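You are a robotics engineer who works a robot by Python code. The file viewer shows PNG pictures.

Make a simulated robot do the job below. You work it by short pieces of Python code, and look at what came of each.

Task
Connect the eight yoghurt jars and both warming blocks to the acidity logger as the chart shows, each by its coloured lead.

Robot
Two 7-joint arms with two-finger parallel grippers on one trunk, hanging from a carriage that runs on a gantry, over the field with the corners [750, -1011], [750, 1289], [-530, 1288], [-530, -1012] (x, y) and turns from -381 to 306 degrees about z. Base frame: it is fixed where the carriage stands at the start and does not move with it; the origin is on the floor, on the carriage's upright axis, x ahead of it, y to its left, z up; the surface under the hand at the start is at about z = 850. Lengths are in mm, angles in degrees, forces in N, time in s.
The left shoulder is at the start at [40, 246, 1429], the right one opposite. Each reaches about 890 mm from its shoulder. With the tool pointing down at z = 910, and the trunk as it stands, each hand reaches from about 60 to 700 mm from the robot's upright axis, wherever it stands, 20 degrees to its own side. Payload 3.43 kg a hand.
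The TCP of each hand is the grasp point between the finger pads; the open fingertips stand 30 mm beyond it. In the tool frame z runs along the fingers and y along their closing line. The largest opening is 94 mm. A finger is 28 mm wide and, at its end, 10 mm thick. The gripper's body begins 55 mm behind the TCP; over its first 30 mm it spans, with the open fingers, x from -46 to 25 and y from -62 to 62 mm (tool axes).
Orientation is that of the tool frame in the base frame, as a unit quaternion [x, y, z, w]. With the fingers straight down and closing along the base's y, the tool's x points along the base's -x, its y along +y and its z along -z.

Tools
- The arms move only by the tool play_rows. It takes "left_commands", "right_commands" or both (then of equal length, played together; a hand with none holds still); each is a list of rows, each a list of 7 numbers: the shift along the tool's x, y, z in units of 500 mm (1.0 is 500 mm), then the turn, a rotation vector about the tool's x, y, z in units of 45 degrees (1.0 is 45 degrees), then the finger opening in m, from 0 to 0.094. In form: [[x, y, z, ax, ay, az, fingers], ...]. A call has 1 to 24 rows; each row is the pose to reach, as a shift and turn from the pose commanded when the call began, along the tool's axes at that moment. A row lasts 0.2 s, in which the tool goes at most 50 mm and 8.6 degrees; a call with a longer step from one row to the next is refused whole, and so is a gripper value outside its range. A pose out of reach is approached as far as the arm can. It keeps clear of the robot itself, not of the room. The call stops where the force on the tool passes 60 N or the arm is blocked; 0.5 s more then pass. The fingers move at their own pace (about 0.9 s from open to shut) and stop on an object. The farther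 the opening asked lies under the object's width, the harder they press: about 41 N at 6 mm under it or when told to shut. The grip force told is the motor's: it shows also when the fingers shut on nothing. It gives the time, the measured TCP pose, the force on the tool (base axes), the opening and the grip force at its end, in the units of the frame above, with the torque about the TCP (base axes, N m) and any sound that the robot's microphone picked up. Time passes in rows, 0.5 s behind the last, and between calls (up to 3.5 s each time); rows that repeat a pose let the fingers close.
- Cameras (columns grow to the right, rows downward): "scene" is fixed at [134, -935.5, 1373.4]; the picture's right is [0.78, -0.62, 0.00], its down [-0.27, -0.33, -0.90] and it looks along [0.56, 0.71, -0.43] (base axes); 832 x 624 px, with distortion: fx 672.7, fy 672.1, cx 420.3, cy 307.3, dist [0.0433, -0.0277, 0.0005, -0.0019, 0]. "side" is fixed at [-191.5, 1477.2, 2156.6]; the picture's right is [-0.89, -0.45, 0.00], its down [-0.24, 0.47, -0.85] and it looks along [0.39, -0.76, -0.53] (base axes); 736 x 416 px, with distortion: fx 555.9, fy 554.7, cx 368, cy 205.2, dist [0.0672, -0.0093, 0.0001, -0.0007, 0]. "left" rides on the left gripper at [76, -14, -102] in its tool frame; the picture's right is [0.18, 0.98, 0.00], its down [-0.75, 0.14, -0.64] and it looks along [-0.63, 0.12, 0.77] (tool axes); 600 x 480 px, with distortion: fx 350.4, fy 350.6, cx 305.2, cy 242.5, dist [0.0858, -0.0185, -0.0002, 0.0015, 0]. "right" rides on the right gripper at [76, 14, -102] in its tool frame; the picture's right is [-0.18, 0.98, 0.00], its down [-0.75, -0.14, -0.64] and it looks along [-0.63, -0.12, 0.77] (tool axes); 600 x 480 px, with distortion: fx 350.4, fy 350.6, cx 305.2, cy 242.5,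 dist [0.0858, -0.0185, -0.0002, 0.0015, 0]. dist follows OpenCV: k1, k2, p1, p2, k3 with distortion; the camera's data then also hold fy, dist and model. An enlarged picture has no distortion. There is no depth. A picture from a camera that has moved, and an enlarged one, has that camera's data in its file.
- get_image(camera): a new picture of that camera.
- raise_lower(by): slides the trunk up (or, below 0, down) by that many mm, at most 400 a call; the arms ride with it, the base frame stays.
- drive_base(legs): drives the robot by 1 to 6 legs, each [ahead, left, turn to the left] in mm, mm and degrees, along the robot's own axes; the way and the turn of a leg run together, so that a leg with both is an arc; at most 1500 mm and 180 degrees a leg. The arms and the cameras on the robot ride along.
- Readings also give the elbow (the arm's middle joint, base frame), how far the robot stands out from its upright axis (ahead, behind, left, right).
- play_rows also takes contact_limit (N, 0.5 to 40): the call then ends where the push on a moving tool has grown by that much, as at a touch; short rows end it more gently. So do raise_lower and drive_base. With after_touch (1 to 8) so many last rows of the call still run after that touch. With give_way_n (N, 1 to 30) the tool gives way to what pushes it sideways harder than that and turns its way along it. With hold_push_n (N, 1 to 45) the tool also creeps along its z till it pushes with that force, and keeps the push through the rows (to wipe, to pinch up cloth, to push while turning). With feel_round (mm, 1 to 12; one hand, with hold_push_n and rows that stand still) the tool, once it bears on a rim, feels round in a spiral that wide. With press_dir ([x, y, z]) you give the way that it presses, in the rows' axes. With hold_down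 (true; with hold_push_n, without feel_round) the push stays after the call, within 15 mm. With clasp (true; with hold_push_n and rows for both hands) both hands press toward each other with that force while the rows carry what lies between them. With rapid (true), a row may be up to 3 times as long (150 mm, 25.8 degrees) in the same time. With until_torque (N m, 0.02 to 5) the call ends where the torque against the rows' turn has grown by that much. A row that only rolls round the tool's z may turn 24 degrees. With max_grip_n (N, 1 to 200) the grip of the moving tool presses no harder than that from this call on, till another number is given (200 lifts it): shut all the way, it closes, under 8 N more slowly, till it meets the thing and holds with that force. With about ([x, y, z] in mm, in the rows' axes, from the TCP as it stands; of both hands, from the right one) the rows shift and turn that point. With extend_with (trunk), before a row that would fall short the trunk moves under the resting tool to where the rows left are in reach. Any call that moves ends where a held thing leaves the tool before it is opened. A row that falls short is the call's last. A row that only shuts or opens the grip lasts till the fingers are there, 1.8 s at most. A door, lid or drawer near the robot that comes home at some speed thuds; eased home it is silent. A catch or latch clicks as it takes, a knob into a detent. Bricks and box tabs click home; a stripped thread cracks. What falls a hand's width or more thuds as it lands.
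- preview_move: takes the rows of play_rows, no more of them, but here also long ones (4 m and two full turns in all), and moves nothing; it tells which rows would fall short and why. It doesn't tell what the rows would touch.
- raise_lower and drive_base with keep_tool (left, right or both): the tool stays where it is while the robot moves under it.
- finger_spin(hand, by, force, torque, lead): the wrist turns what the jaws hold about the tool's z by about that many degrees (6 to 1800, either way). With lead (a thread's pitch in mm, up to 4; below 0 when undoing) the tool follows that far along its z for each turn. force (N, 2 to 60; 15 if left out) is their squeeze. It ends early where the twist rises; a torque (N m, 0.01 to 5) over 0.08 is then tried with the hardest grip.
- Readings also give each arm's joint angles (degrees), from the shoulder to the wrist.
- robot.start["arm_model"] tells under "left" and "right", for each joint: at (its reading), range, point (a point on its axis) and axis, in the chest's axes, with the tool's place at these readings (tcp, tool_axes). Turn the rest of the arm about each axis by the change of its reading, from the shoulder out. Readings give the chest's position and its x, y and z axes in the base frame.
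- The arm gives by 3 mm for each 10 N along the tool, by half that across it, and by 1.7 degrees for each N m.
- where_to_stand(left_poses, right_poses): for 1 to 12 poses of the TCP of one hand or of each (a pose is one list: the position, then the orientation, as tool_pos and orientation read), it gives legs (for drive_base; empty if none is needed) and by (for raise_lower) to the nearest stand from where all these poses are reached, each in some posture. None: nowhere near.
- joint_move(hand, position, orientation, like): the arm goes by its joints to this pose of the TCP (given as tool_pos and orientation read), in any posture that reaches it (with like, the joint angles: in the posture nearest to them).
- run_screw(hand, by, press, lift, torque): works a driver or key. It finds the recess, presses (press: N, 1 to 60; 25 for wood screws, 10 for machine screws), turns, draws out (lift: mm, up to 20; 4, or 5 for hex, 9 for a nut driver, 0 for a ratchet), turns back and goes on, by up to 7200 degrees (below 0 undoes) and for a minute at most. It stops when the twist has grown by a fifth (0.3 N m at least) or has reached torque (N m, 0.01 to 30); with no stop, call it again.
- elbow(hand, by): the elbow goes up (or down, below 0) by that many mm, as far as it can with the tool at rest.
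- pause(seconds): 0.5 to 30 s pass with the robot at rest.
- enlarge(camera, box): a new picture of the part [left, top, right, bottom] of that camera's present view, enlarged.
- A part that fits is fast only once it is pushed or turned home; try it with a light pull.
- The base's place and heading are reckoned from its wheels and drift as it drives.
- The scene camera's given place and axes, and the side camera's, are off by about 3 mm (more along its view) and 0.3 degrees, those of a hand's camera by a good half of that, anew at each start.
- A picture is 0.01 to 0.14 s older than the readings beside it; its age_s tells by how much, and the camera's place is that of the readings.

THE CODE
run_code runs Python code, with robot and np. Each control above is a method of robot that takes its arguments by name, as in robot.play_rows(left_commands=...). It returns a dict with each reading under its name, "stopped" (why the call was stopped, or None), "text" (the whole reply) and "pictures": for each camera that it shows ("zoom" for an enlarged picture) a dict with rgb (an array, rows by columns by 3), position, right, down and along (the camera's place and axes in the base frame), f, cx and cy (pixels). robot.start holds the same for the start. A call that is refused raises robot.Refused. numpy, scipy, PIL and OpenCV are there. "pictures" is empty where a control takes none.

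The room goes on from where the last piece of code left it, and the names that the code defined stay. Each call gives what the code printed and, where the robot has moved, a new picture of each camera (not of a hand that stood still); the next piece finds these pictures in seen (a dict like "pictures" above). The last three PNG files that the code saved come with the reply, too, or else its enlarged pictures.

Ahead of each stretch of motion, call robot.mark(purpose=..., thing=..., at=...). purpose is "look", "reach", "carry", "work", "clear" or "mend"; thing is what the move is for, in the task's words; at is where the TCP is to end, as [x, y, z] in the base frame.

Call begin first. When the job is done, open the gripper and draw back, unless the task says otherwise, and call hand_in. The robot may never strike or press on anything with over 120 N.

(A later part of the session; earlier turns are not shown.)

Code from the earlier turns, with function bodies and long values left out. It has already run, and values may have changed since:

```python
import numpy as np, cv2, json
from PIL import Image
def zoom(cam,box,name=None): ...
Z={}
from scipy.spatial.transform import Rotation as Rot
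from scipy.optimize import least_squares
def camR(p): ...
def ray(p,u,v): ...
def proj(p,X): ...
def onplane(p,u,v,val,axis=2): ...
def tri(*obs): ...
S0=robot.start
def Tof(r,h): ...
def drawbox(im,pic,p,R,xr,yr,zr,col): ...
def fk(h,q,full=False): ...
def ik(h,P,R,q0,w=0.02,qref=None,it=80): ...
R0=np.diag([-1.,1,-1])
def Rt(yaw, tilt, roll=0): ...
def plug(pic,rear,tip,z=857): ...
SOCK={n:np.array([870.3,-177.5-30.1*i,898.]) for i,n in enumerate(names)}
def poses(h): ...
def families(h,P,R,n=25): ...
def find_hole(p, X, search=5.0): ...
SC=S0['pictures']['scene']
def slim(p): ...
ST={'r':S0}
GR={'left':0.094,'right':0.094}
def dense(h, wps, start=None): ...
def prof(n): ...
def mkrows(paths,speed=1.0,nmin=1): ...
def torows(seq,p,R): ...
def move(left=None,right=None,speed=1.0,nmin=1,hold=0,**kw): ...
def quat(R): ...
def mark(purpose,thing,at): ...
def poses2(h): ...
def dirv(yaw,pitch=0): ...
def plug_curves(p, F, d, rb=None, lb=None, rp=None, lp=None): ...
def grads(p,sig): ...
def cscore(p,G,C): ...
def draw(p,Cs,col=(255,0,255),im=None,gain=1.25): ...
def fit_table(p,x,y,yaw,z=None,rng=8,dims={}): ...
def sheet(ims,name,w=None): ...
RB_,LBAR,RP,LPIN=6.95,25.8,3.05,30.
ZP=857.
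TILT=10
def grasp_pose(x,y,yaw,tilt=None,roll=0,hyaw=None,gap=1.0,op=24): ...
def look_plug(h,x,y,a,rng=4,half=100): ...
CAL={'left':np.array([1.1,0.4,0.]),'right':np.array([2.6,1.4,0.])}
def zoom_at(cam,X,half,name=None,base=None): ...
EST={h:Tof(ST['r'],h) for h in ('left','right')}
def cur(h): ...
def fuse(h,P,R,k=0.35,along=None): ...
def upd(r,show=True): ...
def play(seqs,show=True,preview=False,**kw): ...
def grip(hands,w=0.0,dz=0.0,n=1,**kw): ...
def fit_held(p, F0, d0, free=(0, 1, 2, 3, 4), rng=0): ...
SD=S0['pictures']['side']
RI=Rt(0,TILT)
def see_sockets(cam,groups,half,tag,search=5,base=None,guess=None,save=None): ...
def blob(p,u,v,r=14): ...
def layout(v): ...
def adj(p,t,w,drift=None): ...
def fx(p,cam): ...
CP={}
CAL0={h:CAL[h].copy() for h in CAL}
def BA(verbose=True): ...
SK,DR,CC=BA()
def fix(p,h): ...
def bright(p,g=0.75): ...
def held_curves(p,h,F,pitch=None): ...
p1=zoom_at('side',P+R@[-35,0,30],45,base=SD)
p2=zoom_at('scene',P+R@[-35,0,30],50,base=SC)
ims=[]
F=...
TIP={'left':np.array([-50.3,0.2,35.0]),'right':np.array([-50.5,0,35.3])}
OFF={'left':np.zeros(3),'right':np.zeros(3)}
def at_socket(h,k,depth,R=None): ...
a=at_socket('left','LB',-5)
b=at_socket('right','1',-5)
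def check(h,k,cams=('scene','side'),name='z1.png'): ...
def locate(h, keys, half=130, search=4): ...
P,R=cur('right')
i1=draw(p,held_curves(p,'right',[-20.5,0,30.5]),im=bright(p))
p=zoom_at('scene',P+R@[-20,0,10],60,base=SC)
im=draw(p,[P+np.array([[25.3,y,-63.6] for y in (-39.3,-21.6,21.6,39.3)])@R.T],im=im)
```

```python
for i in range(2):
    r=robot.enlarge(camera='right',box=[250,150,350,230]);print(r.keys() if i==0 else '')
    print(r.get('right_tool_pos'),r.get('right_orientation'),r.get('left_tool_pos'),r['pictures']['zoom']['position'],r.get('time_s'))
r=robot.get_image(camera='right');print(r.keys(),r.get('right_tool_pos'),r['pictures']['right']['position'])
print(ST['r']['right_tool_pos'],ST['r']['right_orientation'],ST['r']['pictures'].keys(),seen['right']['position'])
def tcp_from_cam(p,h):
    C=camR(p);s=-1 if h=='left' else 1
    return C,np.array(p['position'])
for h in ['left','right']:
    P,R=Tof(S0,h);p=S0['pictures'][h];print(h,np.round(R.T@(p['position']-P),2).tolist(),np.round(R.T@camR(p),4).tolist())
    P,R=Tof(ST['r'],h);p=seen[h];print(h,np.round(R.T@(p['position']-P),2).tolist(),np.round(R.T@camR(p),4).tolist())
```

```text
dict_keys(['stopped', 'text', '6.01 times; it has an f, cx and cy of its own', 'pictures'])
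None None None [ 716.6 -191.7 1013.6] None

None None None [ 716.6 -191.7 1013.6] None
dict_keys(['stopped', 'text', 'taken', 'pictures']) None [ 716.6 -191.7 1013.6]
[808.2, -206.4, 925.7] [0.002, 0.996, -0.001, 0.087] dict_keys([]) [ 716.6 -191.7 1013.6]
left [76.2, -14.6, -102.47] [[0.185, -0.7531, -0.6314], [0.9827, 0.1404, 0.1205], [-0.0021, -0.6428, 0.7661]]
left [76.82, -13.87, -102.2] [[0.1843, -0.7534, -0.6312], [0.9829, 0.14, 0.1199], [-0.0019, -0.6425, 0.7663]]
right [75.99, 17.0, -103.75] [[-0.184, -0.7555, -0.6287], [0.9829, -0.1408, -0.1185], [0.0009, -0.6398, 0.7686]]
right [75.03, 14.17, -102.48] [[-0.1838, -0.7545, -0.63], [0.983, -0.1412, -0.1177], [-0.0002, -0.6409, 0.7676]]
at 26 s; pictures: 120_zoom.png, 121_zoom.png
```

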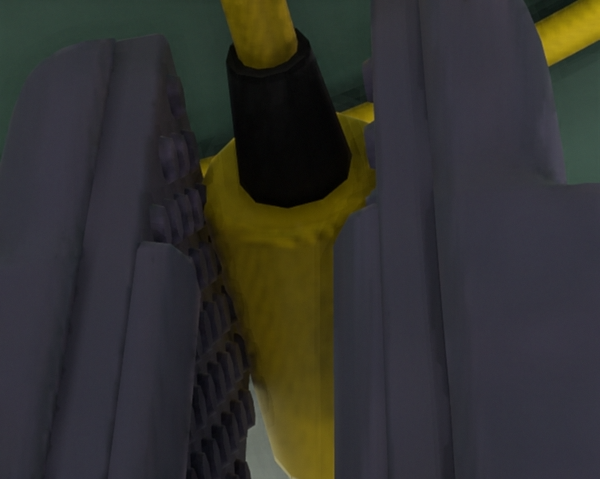

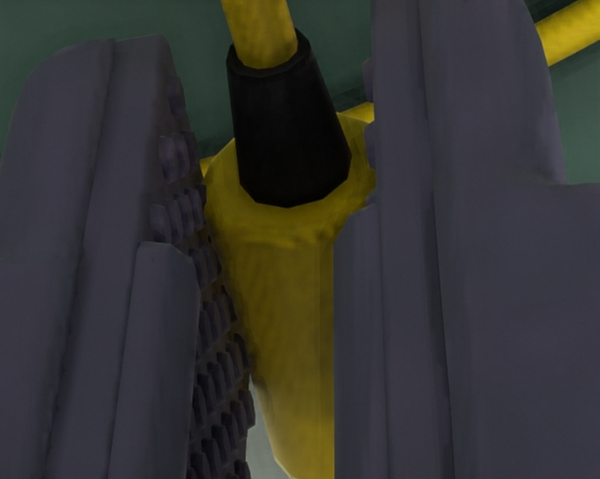

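```python
MOUNT={}
for h in ['left','right']:
    p=adj(CP[h,4],CC[h][:3],CC[h][3:]);P,R=CP[h,4]['tcp'];MOUNT[h]=(R.T@(p['position']-P),R.T@camR(p));print(h,MOUNT[h][0])
def nomC(s):
    a=np.array([-0.6307,-0.1184*s,0.7669]);r=np.array([-0.1845*s,0.9828,0]);r-=a*(a@r)/(a@a);a/=np.linalg.norm(a);r/=np.linalg.norm(r)
    return np.c_[r,np.cross(a,r),a]
NOM={'left':(np.array([76,-14,-102.4]),nomC(-1)),'right':(np.array([76,14,-102.4]),nomC(1))}
NOML={'left':[],'right':[]}
def cam_tcp(h,p=None):
    p=p or robot.get_image(camera=h)['pictures'][h]
    R=camR(p)@NOM[h][1].T;return np.array(p['position'])-R@NOM[h][0],R
def fix(p,h):
    if h not in CAL: return adj(p,CC[h][:3],CC[h][3:],DR)|{'orig':slim(p)}
    q=dict(p);P,R=cam_tcp(h,p);q['position']=P+R@MOUNT[h][0];q['right'],q['down'],q['along']=(R@MOUNT[h][1]).T;q['tcp']=(P,R);return q
def eul(R): e=Rot.from_matrix(R@R0.T).as_euler('ZXY',degrees=True);return np.round([e[0],e[1],-e[2]],2).tolist()
for h in ['left','right']:
    P,R=cam_tcp(h);print(h,'cam',P,eul(R),'est',cur(h)[0],eul(cur(h)[1]),'read',ST['r'][h+'_tool_pos'])
P,R=cam_tcp('left',S0['pictures']['left']);print(P,eul(R));P,R=cam_tcp('right',S0['pictures']['right']);print(P,eul(R))
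off,ob=locate('right',['T1','4','5','6','7','8','T2'])
```

```text
left [  75.7  -13.8 -102.9]
right [  75.9   15.8 -100.9]
left cam [807.6  75.3 904.7] [0.33, -0.14, 10.02] est [809.   74.5 904.6] [0.11, -0.09, 9.99] read [808.3, 75.0, 905.0]
right cam [ 809.1 -206.1  925.9] [-0.2, -0.08, 9.93] est [ 808.7 -206.5  926.3] [-0.08, -0.03, 9.99] read [808.2, -206.4, 925.7]
[ 666.6    8.4 1270.8] [0.03, 0.02, 0.05]
[ 398.8 -370.2 1236.3] [0.03, -0.03, -0.04]
right seen ['4', '5', '6', '7'] offset [0.28, 0.42, 0.69] rms 0.05
at 26 s; pictures: 128_zoom.png, 129_zoom.png, 130_zoom.png
```

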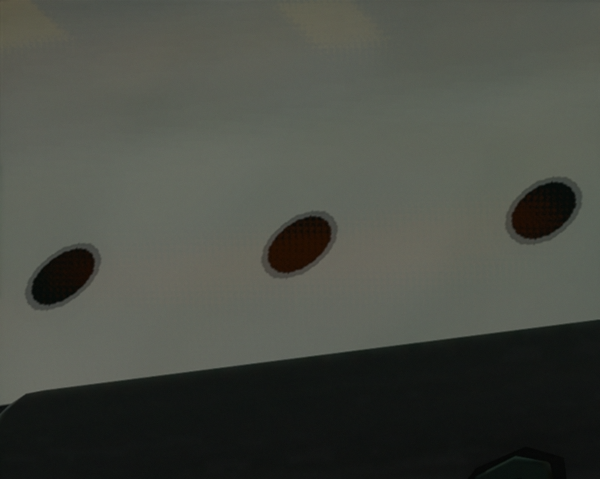

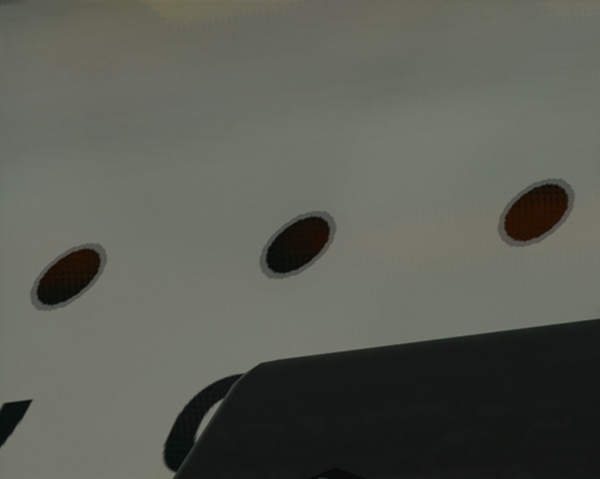

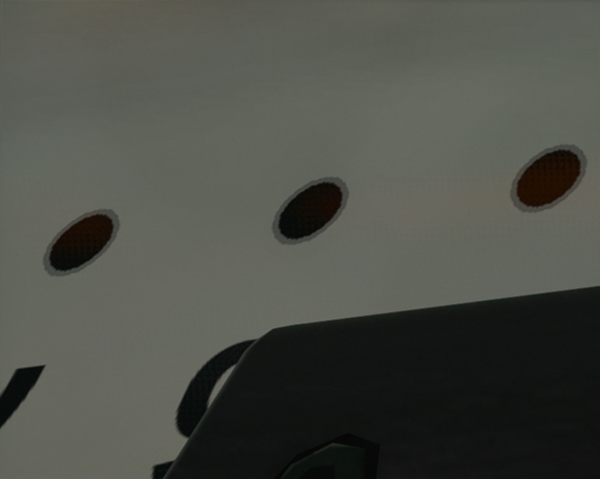

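```python
def fuse(h,P,R,k=0.55,along=None):
    p1,r1=Tof(ST['r'],h);p2,r2=cam_tcp(h);p=(p1+p2)/2;r=Rot.from_matrix([r1,r2]).mean().as_matrix();e=p-P
    NOML[h].append(r1.T@(p2-p1))
    if np.linalg.norm(e)>4 and along is None: k=1
    Pn=P+k*e
    if along is not None: Pn=Pn+(1-k)*along*(e@along)
    EST[h]=(Pn,Rot.from_rotvec(k*Rot.from_matrix(r@R.T).as_rotvec()).as_matrix()@R);return e
def fix(p,h):
    if h not in CAL: return adj(p,CC[h][:3],CC[h][3:],DR)|{'orig':slim(p)}
    q=dict(p);P,R=EST[h];q['position']=P+R@MOUNT[h][0];q['right'],q['down'],q['along']=(R@MOUNT[h][1]).T;q['tcp']=(P.copy(),R.copy());return q
EST['right']=(np.array([808.8,-206.5,925.2]),Rt(-0.15,9.96,-0.06))
EST['left']=(np.array([808.5,74.7,904.6]),Rt(0.25,10,-0.15))
def depth(h,k): P,R=cur(h);return (P+R@TIP[h]-SOCK[k])
def push(targets,d1,limit,step=5.,first=-2.,**kw):
    seqs={};n=0
    for h,k in targets.items(): n=max(n,int(np.ceil((d1-max(first,depth(h,k)[0]))/step)))
    for h,k in targets.items():
        d0=depth(h,k)[0];ds=list(np.linspace(max(first,d0),d1,n+1))
        if d0>first: ds=ds[1:]
        seqs[h]=[(at_socket(h,k,d),RI,GR[h]) for d in ds]
    m=max(len(s) for s in seqs.values())
    for h in seqs: seqs[h]=[seqs[h][0]]*(m-len(seqs[h]))+seqs[h]
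    r=play(seqs,contact_limit=limit,**kw)
    for h,k in targets.items(): print('  tip-socket',h,k,depth(h,k))
    return r
mark('work','grey lead into the left block',at_socket('left','LB',30))
r=push({'left':'LB'},33,10)
_=check('left','LB')
```

```text
t=27.4 stopped=stopped in row 4 (left hand): the force on the tool changed by as much as was asked; the commanded pose now lies on the row's line, as far along as the tool got
 left: [815.5  74.9 904.5] yaw -0.2 roll -0.2 tilt 10.0 F [-0.1, 0.2, -0.6] T [0.01, -0.05, 0.03] w 12.1 g 40.9 q [3, 9, 19, 77, -35, -70, 15]
 right: [ 808.3 -206.6  925.8] yaw -0.2 roll -0.1 tilt 10.0 F [0.8, -0.3, 0.2] T [-0.01, -0.04, 0.03] w 12.9 g 40.9 q [24, -11, -51, 56, -14, -73, 65] 
   left measured-aim [-31.3   0.7   0.2]
  tip-socket left LB [1.8 0.4 0.2]
at 27 s; pictures: scene, left, side, z1.png
```

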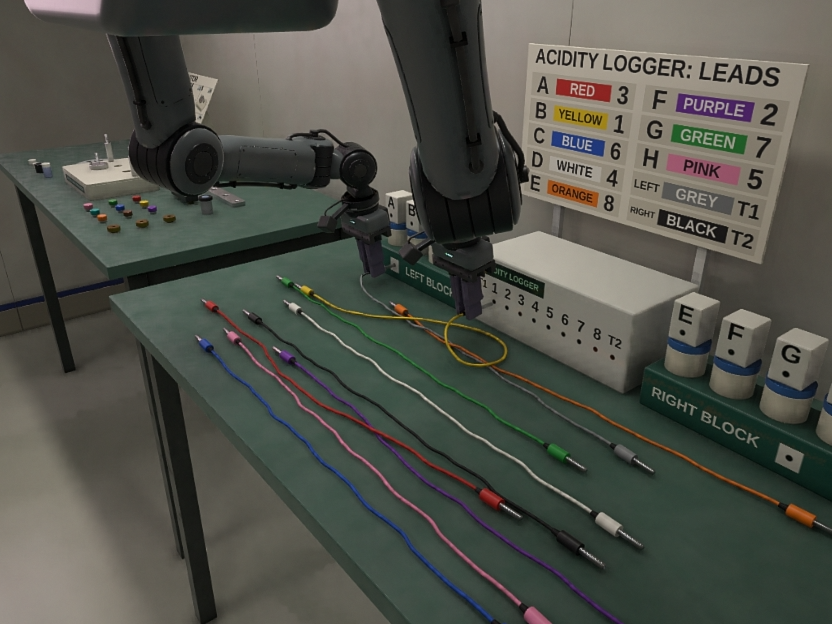

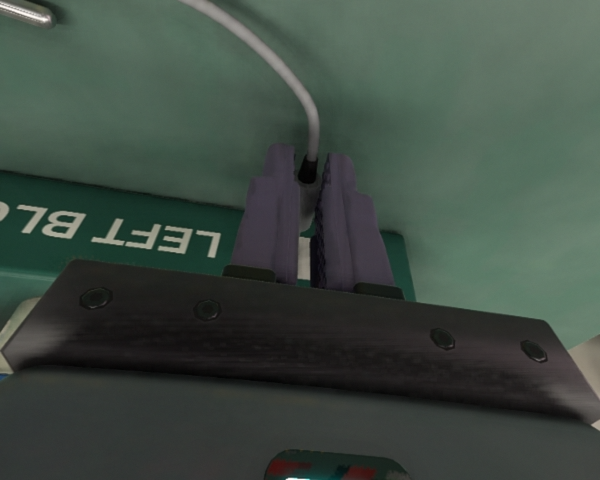

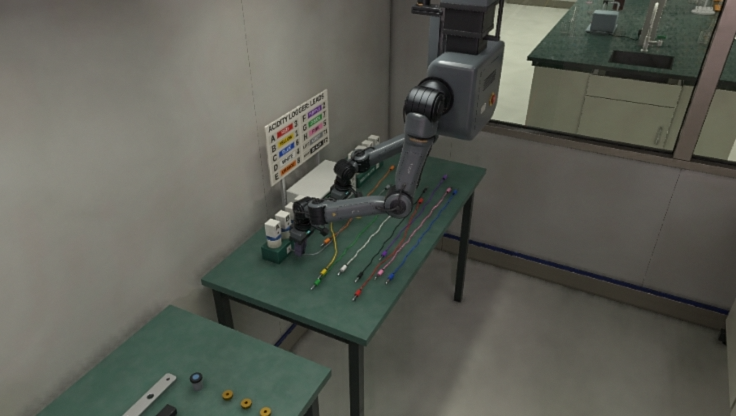

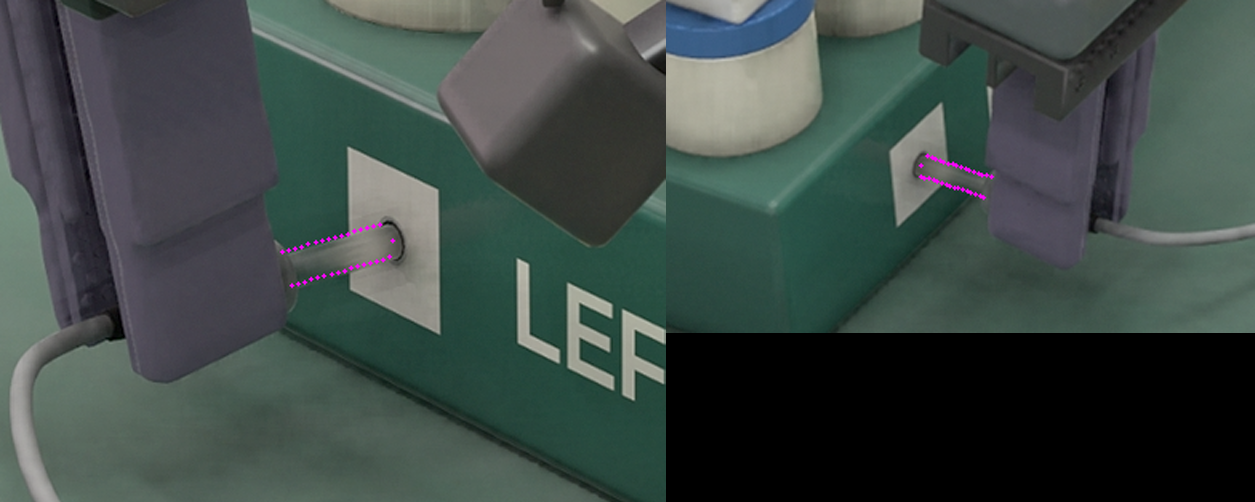

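```python
p1=zoom_at('scene',SOCK['LB']+[-5,0,0],14,base=SC);p2=zoom_at('side',SOCK['LB']+[-5,0,0],12,base=SD)
print(p1['f'],p2['f'])
sheet([bright(p1),bright(p2)],'z1.png')
P,R=cur('left');p=zoom_at('left',P+R@[-3,0,24],60);Image.fromarray(draw(p,held_curves(p,'left',[-20.8,0,29.5]),im=bright(p))).save('z2.png')
print(ST['r']['text'])
```

```text
10640.2 8791.9
time_s: 27.4
left_tool_pos: [815.5, 74.9, 904.5]
left_orientation: [0.002, 0.996, -0.002, 0.087]
left_force: [-0.1, 0.2, -0.6]
left_wrist_torque: [0.01, -0.05, 0.03]
left_width: 12.1
left_grasp_force: 40.9
left_joint angles: [3.1, 9.2, 19.2, 77.3, -34.9, -70.4, 15.3]
left_elbow: [450.8, -5.9, 1164.4]
right_tool_pos: [808.3, -206.6, 925.8]
right_orientation: [0.002, 0.996, -0.001, 0.087]
right_force: [0.8, -0.3, 0.2]
right_wrist_torque: [-0.01, -0.04, 0.03]
right_width: 12.9
right_grasp_force: 40.9
right_joint angles: [24.4, -11.2, -50.8, 55.9, -14.5, -73.1, 65.3]
right_elbow: [552.9, -471.2, 1206.6]
left joints allow a turn about the tool's z of: [270.0, -160.0]
trunk travel left (down, up): [-652.0, 129.0]
robot x, y, heading: [359.9, -314.5, -0.2]
stands out: [488.0, 94.0, 462.0, 314.0]
chest position: [359.6, -315.3, 1498.3]
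chest axes: [[1.0, -0.0078, -0.0001], [0.0078, 1.0, 0.0], [0.0001, 0.0, 1.0]]
stopped in row 4 (left hand): the force on the tool changed by as much as was asked; the commanded pose now lies on the row's line, as far along as the tool got
at 27 s; pictures: z1.png, z2.png
```

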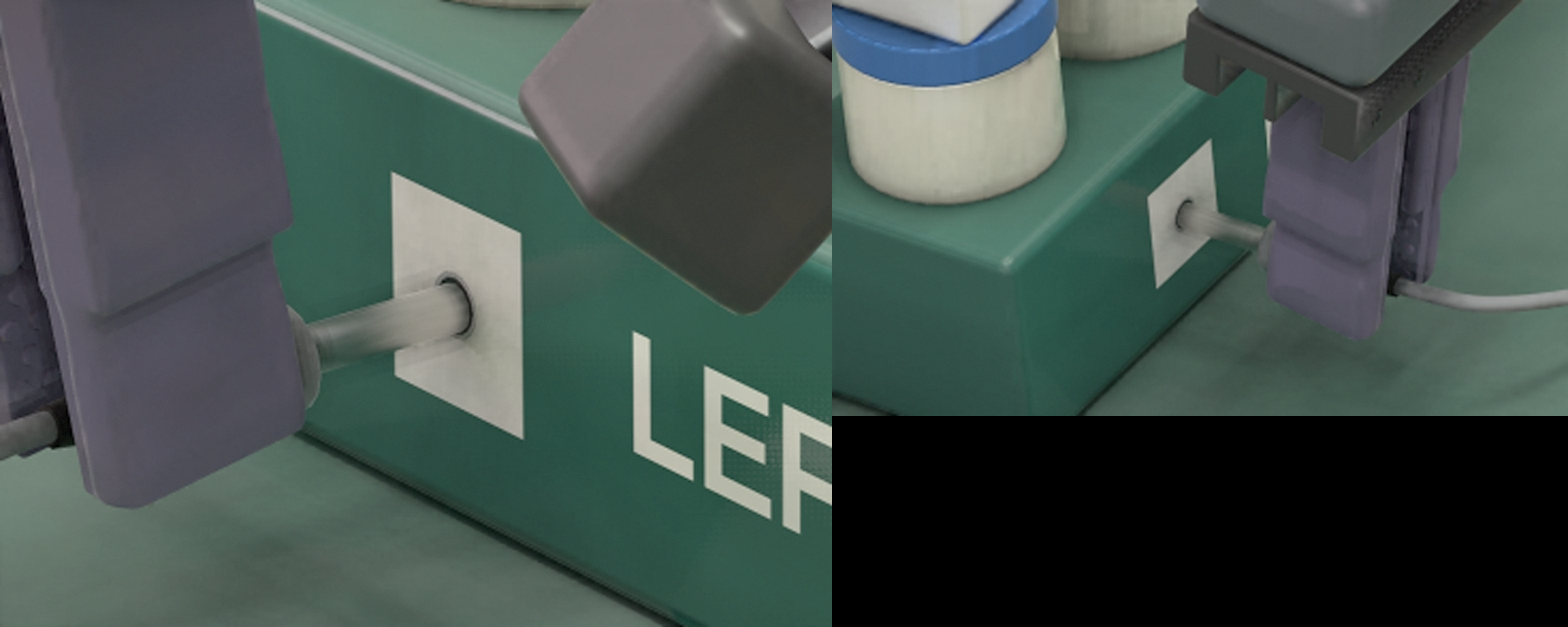

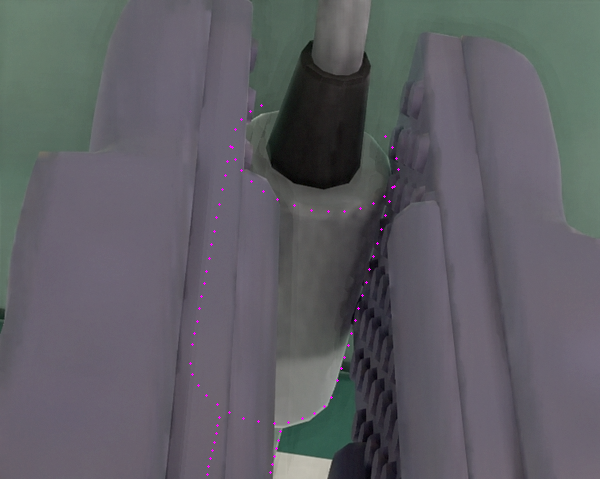

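```python
OFF['left']=np.array([0,0.35,0.6])
r=push({'left':'LB'},33,20,step=3)
_=check('left','LB');print([l for l in r['text'].split('\n') if 'sound' in l or 'click' in l])
```

```text
t=30.1 stopped=None
 left: [843.6  73.5 904.3] yaw -0.1 roll -0.1 tilt 9.5 F [-9.3, -0.1, 4.5] T [0.01, 0.05, 0.0] w 12.1 g 41.3 q [8, 10, 17, 72, -33, -70, 15]
 right: [ 806.3 -207.2  924.4] yaw -0.2 roll -0.1 tilt 10.0 F [-0.7, 0.0, -0.1] T [0.01, 0.0, 0.03] w 12.9 g 40.7 q [24, -11, -51, 56, -14, -73, 65] {'heard': 'snap'}
   left measured-aim [-4.2 -0.8 -0.2]
  tip-socket left LB [28.5 -0.5 -0.1]
[]
at 30 s; pictures: scene, left, side, z1.png
```

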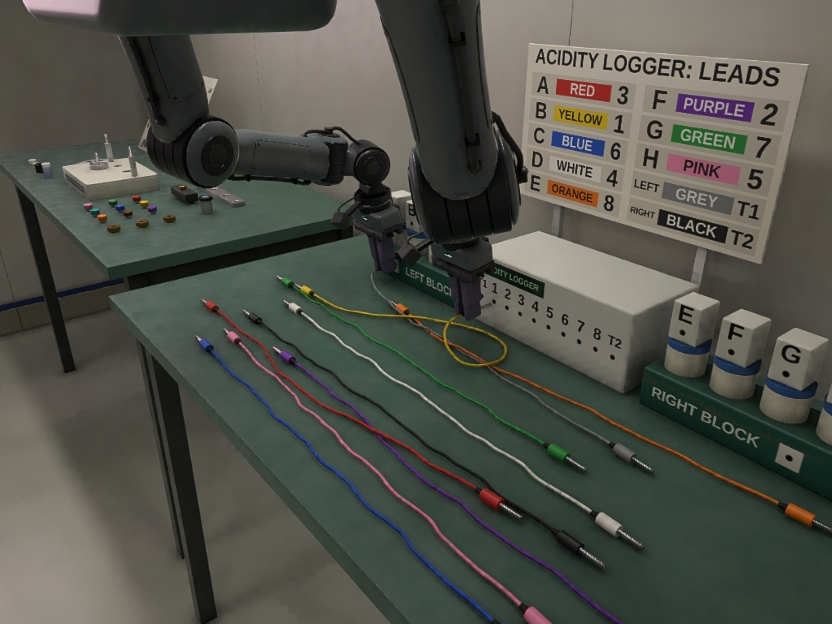

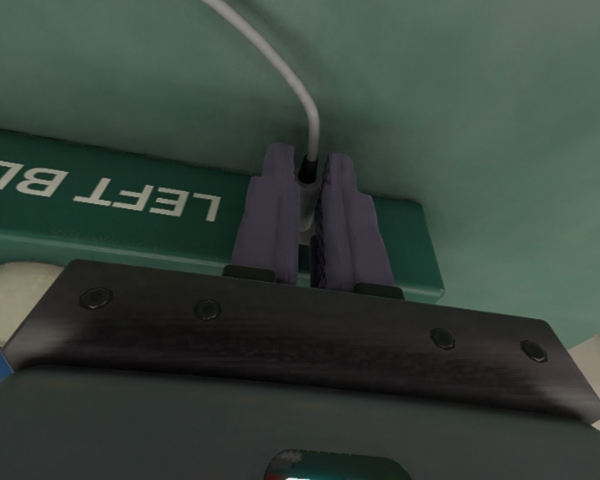

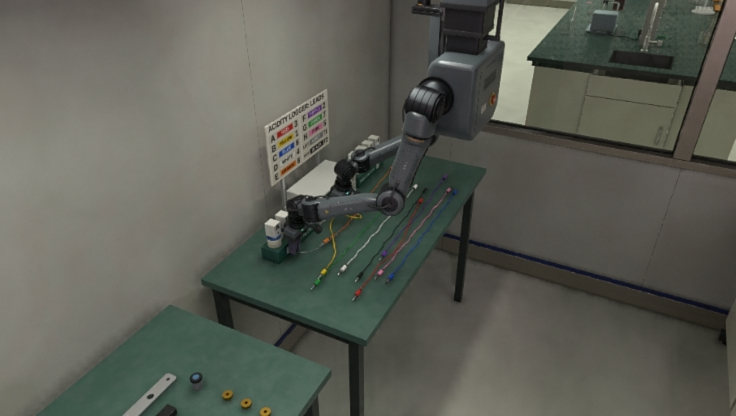

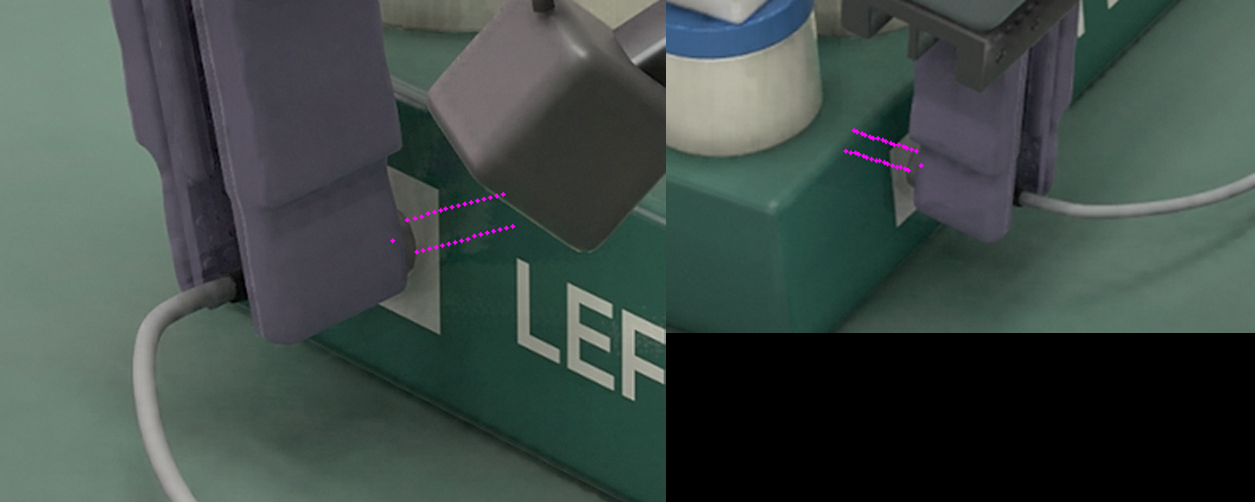

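```python
BASE={h:EST[h] for h in EST}
BASE['left']=(at_socket('left','LB',33),RI)
def cur(h): return BASE[h]
def depth(h,k): P,R=EST[h];return (P+R@TIP[h]-SOCK[k])
def play(seqs,show=True,preview=False,loaded=False,**kw):
    n=len(next(iter(seqs.values())));i=0
    if preview:
        args={h+'_commands':torows(s[::-1][::max(1,int(np.ceil(n/24)))][::-1],*cur(h)) for h,s in seqs.items()}
        t=robot.preview_move(**args)['text'];print(t);return t
    while i<n:
        m=min(24,n-i) if (n-i<=24 or n-i>=36) else (n-i+1)//2
        args={h+'_commands':torows(s[i:i+m],*cur(h)) for h,s in seqs.items()}
        r=robot.play_rows(**args,**kw)
        i+=m;upd(r,show and (i>=n or r['stopped'] is not None))
        for h,s in seqs.items():
            GR[h]=s[i-1][2];T=s[i-1][:2]
            if r['stopped'] or 'hold_push_n' in kw or 'give_way_n' in kw:
                e=fuse(h,*T,k=1);BASE[h]=EST[h]
            elif loaded or np.linalg.norm(r[h+'_force'])>3:
                e=fuse(h,*T,k=1);BASE[h]=T
            else:
                e=fuse(h,*T);BASE[h]=EST[h]
            if show and i>=n: print('  ',h,'measured-aim',e)
        if r['stopped']: break
    return r
p2=zoom_at('side',SOCK['LB']+[-5,0,0],30,base=SD)
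P,R=EST['left'];p=zoom_at('left',P+R@[-12,0,26],60)
sheet([bright(p2),bright(p)],'z1.png')
r=play({'left':[(at_socket('left','LB',d),RI,0.0) for d in (29,26.5,26.5,26.5)]},loaded=True);print(depth('left','LB'))
```

```text
t=30.9 stopped=None
 left: [843.4  73.2 904.1] yaw 0.2 roll -0.0 tilt 10.0 F [4.9, 2.6, -3.3] T [0.1, 0.11, 0.09] w 12.1 g 40.8 q [7, 10, 17, 72, -32, -70, 15]
 right: [ 808.4 -207.3  925.6] yaw -0.2 roll -0.1 tilt 10.0 F [-0.3, 0.3, 0.6] T [0.0, 0.0, 0.01] w 12.9 g 40.9 q [24, -11, -51, 56, -14, -73, 65] {'left_mean force': [4.37, 2.72, -3.13], 'right_mean force': [-0.02, -0.08, -0.56]}
   left measured-aim [ 2.7 -0.8 -0.2]
[29.2 -0.3  0.4]
at 31 s; pictures: scene, side, z1.png
```

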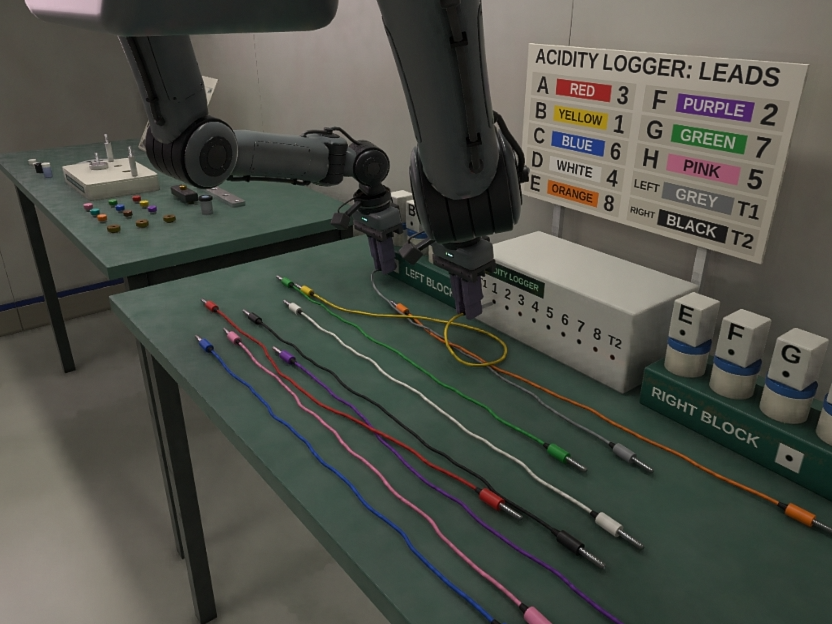

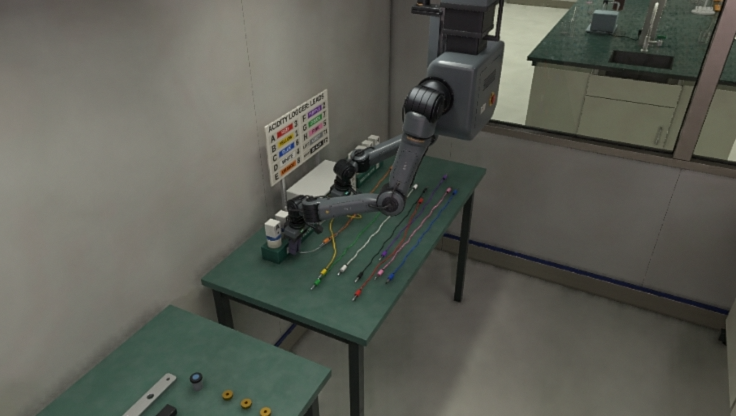

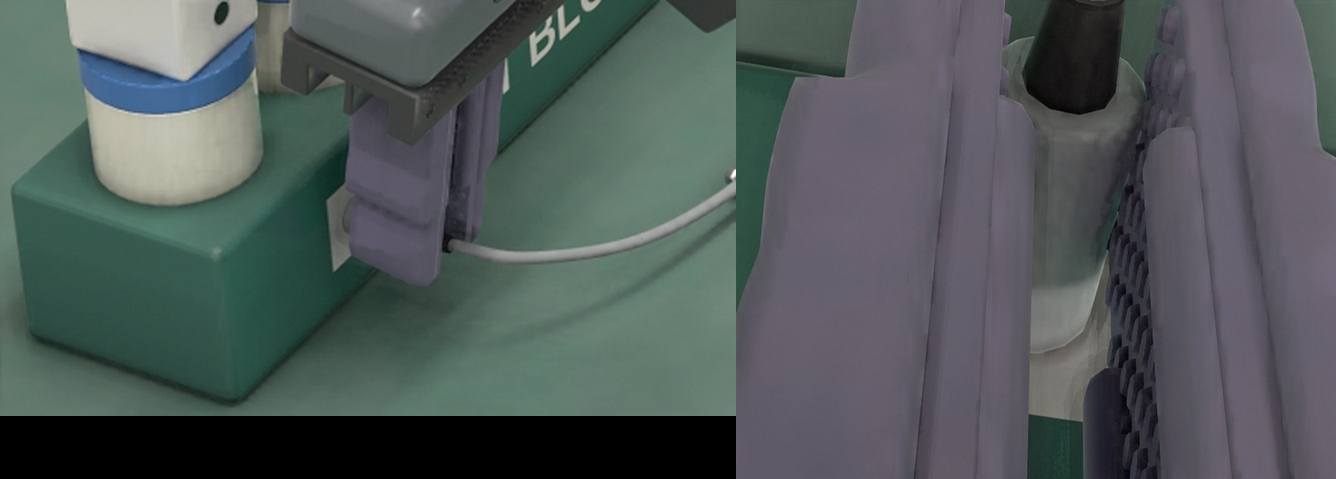

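```python
OFF['left']=np.array([0,0.2,0.6]);OFF['right']=np.array([0,0,0.3])
DEPTHS=[-2.5,-0.5,1.5,3.5,6,10,15,20,24,27,30,33]
def insert(targets,extra={},limit=20,**kw):
    seqs={}
    for h,k in targets.items():
        d0=(cur(h)[0]+RI@TIP[h]-SOCK[k])[0]
        seqs[h]=[(at_socket(h,k,d),RI,0.0) for d in DEPTHS if d>d0+0.5]
    m=max(len(s) for s in seqs.values())
    for h in seqs: seqs[h]=[seqs[h][0]]*(m-len(seqs[h]))+seqs[h]
    for h,s in extra.items(): seqs[h]=s+[s[-1]]*(m-len(s))
    r=play(seqs,contact_limit=limit,**kw)
    for h,k in targets.items(): print('  tip-socket',h,k,depth(h,k))
    return r
def tug(targets,d=26.3):
    r=play({h:[(at_socket(h,k,x),RI,0.0) for x in (29,d,d)] for h,k in targets.items()},loaded=True)
    for h,k in targets.items(): print('  tip-socket',h,k,depth(h,k))
    return r
mark('work','yellow lead into socket 1',at_socket('right','1',30))
r=insert({'right':'1'},extra={'left':[(at_socket('left','LB',28.5),RI,0.021)]})
if r.get('heard') and depth('right','1')[0]>27: r=tug({'right':'1'})
_=check('right','1',cams=('scene',))
```

```text
t=34.4 stopped=None
 left: [843.7  73.9 904.5] yaw 0.2 roll -0.0 tilt 9.9 F [0.2, -0.3, 0.2] T [-0.03, 0.0, 0.01] w 21.4 g 0.0 q [7, 10, 16, 72, -32, -70, 15]
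 right: [ 841.5 -206.   927.4] yaw -0.0 roll -0.1 tilt 9.6 F [-8.7, 0.9, 4.4] T [-0.01, 0.06, -0.02] w 12.9 g 41.1 q [30, -14, -48, 46, -18, -69, 66] 
   right measured-aim [-5.1  1.   0.1]
   left measured-aim [ 0.8 -0.5  0. ]
  tip-socket right 1 [27.7  0.9  0.1]
at 34 s; pictures: scene, right, left, side, z1.png
```

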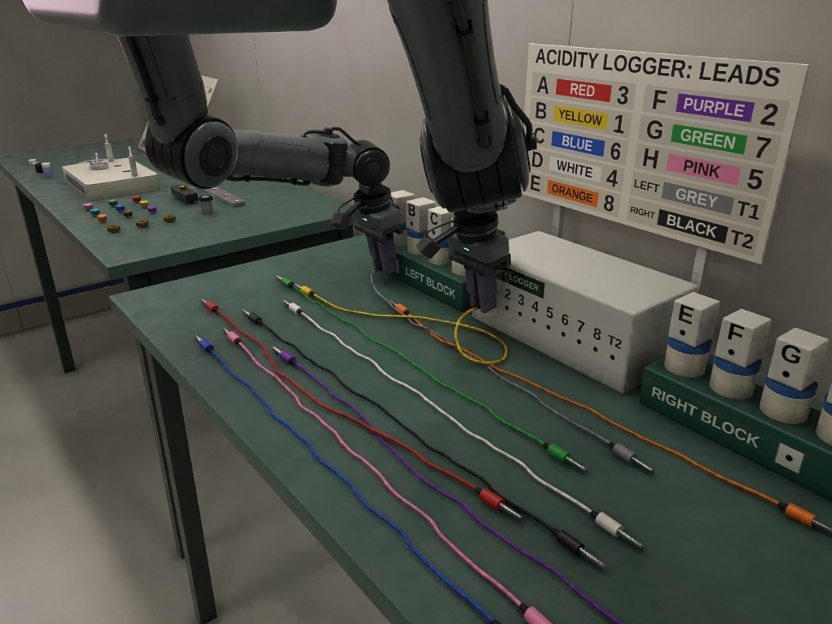

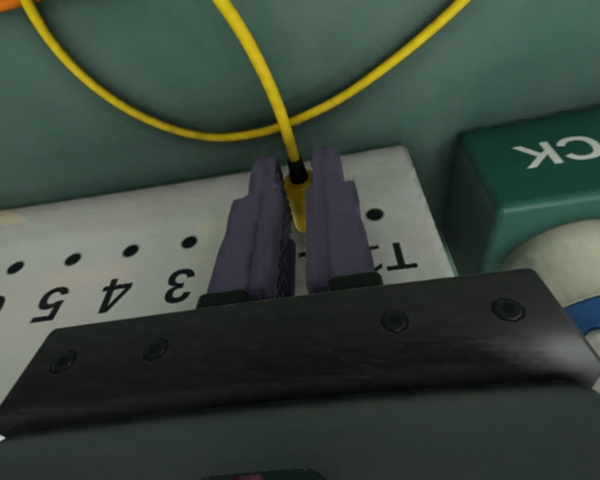

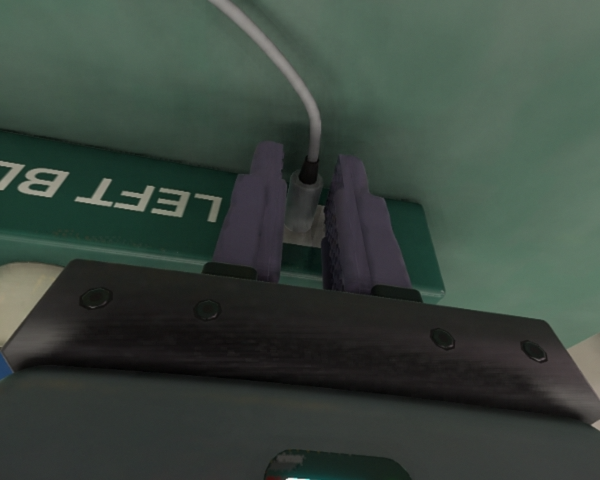

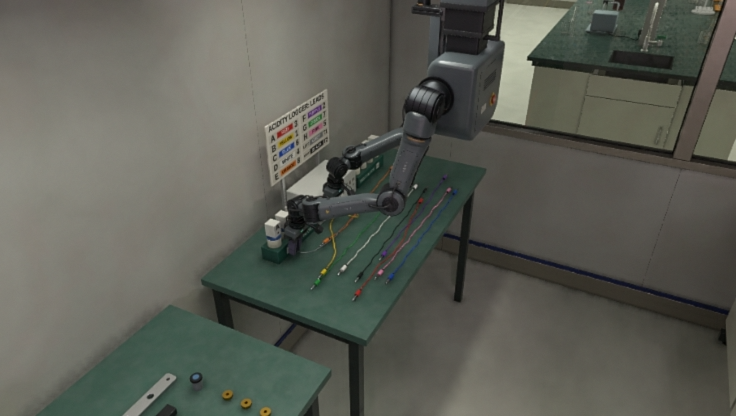

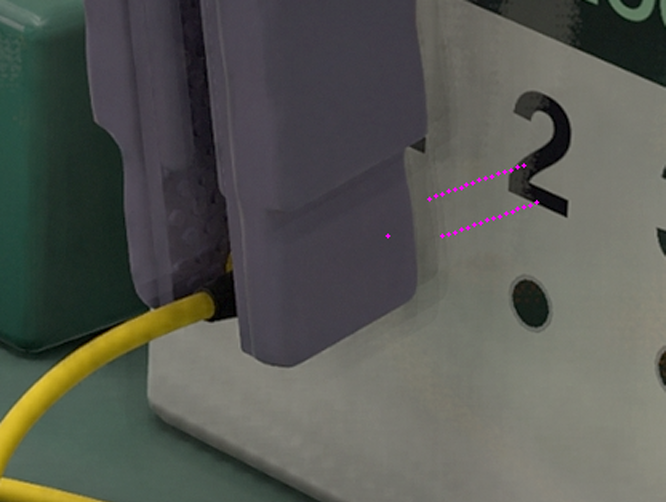

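```python
r=play({'right':[(at_socket('right','1',x),RI,0.0) for x in (35,36.5,36.5)]},contact_limit=20);print(depth('right','1'))
if r.get('heard') and depth('right','1')[0]>27: r=tug({'right':'1'})
off,ob=locate('right',['T1','3','4','5','6'])
P,R=EST['right'];p=zoom_at('right',P+R@[-3,0,24],60);Image.fromarray(draw(p,plug_curves(p,P+R@[-20.5,0,30.5],R@[-0.985,0,0.174]),im=bright(p))).save('z1.png')
```

```text
t=35.2 stopped=None
 left: [840.4  73.2 905.1] yaw 0.2 roll -0.0 tilt 9.9 F [0.0, -0.2, 0.8] T [-0.05, -0.02, -0.02] w 21.4 g 0.0 q [7, 10, 16, 72, -32, -70, 15]
 right: [ 843.3 -206.   927.5] yaw -0.0 roll -0.1 tilt 9.5 F [-11.6, 0.9, 4.9] T [0.03, 0.11, 0.07] w 12.9 g 40.8 q [32, -14, -49, 44, -21, -68, 69] {'heard': 'snap'}
   right measured-aim [-6.5  1.   0.6]
[29.8  1.   0.5]
t=35.9 stopped=None
 left: [844.9  75.2 905.9] yaw 0.2 roll -0.0 tilt 10.0 F [0.2, -0.8, 0.0] T [-0.01, 0.04, 0.02] w 21.4 g 0.1 q [7, 10, 17, 72, -32, -70, 15]
 right: [ 843.1 -206.   927.4] yaw -0.2 roll 0.0 tilt 10.0 F [8.1, 2.6, -6.9] T [0.08, 0.11, 0.12] w 12.9 g 40.4 q [31, -14, -50, 46, -21, -68, 70] 
   right measured-aim [ 3.5  1.2 -0.1]
  tip-socket right 1 [29.8  1.   0.1]
right seen ['T1', '3', '4', '5', '6'] offset [-0.27, 0.93, -0.29] rms 0.04
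at 36 s; pictures: scene, side, z1.png
```

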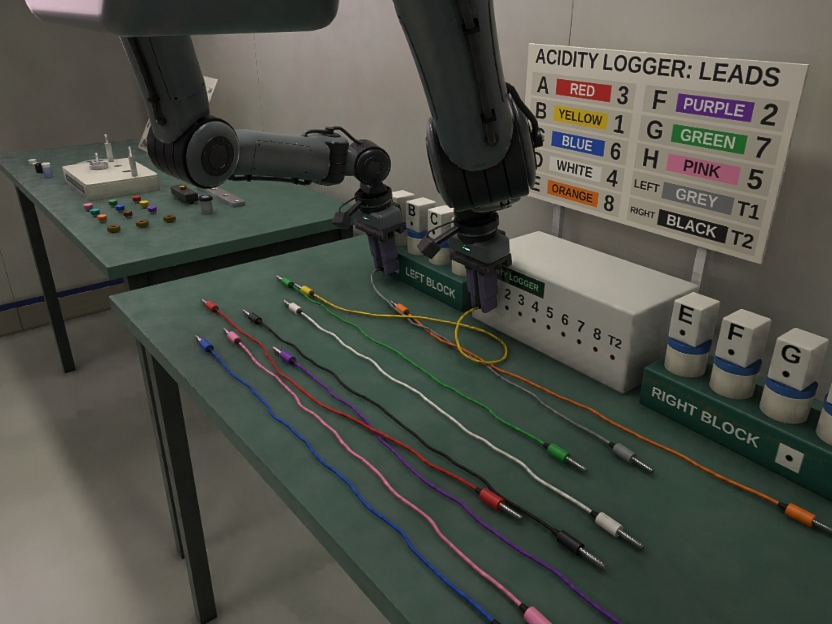

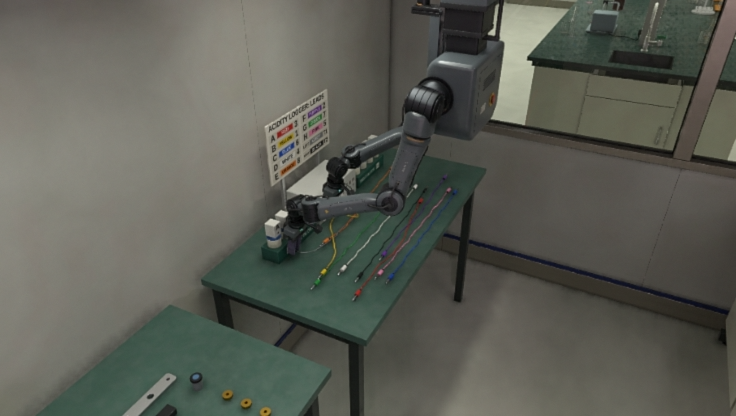

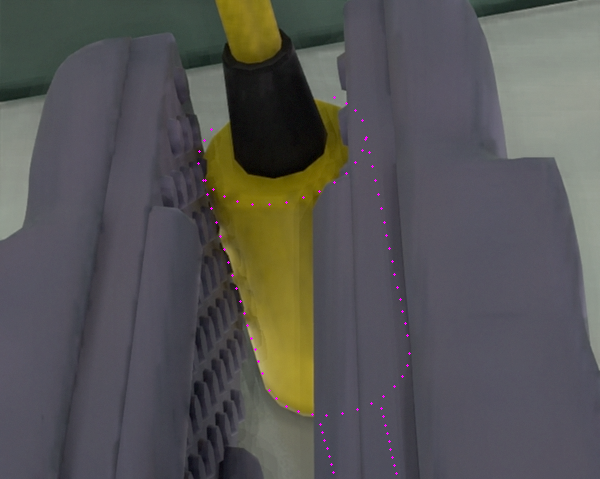

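```python
def fit_fixed(cam,x,y,a,rng=10,half=None):
    p=zoom_at(cam,[x,y,ZP],half or (70 if cam=='scene' else 60),base=SC if cam=='scene' else SD);v=fit_table(p,x,y,a,rng=rng)
    return v,draw(p,plug_curves(p,np.array([v[0],v[1],ZP]),dirv(v[2])),im=bright(p)),p
SCf=fix(SC,'scene');SDf=fix(SD,'side')
print(onplane(SCf,305,290,ZP),onplane(SCf,285,281,ZP),onplane(SCf,401,309,ZP),onplane(SCf,625,453,ZP))
g=onplane(SCf,302,289,ZP)
v,im,p=fit_fixed('scene',g[0],g[1],100);print(v);Image.fromarray(im).save('z1.png')
p=zoom_at('side',[720,20,ZP],70,base=SD);Image.fromarray(bright(p)).save('z2.png')
P,R=EST['left'];p=zoom_at('left',SOCK['LB'],60);Image.fromarray(draw(p,plug_curves(p,SOCK['LB'],np.array([1.,0,0])),im=bright(p))).save('z3.png')
```

```text
[692.6 119.3 857. ] [683.9 181.5 857. ] [784.8 -60.  857. ] [ 752.8 -559.6  857. ]
[692.1 124.3  94.9]
at 36 s; pictures: z1.png, z2.png, z3.png
```

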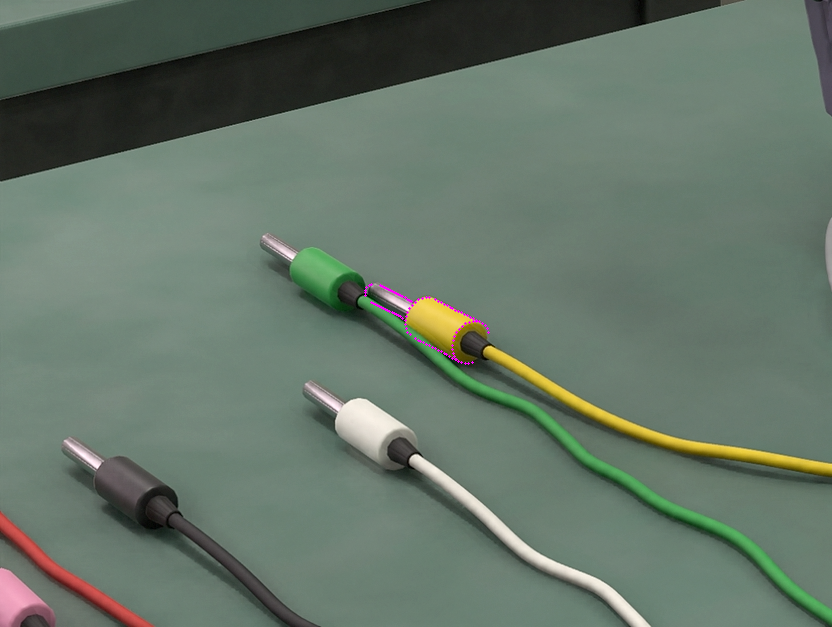

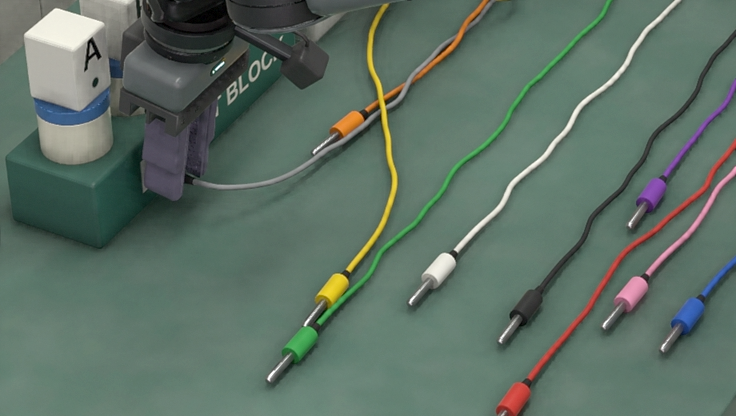

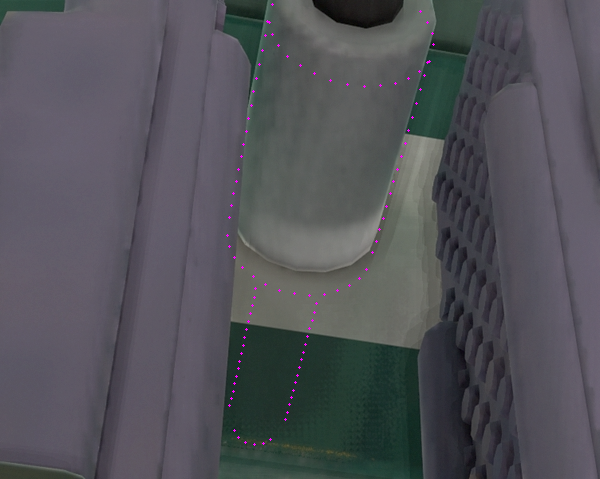

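```python
print(EST['left'][0],BASE['left'][0])
for q in [(410,134),(442,139),(235,323),(410,349)]: print(onplane(p,*q,870,0))
o,d=ray(p,303,271);print('front edge',o+d*(SOCK['LB'][2]+6.95-o[2])/d[2])
ps=zoom_at('scene',SOCK['LB'],70,base=SC)
pq=zoom_at('side',SOCK['LB']+[-10,0,0],40,base=SD)
im=draw(pq,plug_curves(pq,SOCK['LB'],np.array([1.,0,0])),im=bright(pq))
sheet([cv2.resize(bright(pq)[130:290,270:470],None,fx=3,fy=3,interpolation=cv2.INTER_CUBIC),cv2.resize(im[130:290,270:470],None,fx=3,fy=3,interpolation=cv2.INTER_CUBIC)],'z1.png')
im=draw(ps,plug_curves(ps,SOCK['LB'],np.array([1.,0,0])),im=bright(ps))
sheet([cv2.resize(bright(ps)[230:390,310:510],None,fx=3,fy=3,interpolation=cv2.INTER_CUBIC),cv2.resize(im[230:390,310:510],None,fx=3,fy=3,interpolation=cv2.INTER_CUBIC)],'z2.png')
```

```text
[843.3  74.1 905. ] [843.3  74.1 905. ]
[870.   84.9 861.8]
[870.   88.2 861.7]
[870.   69.1 890.3]
[870.   85.2 890.3]
front edge [866.8  74.6 885.6]
at 36 s; pictures: z1.png, z2.png
```

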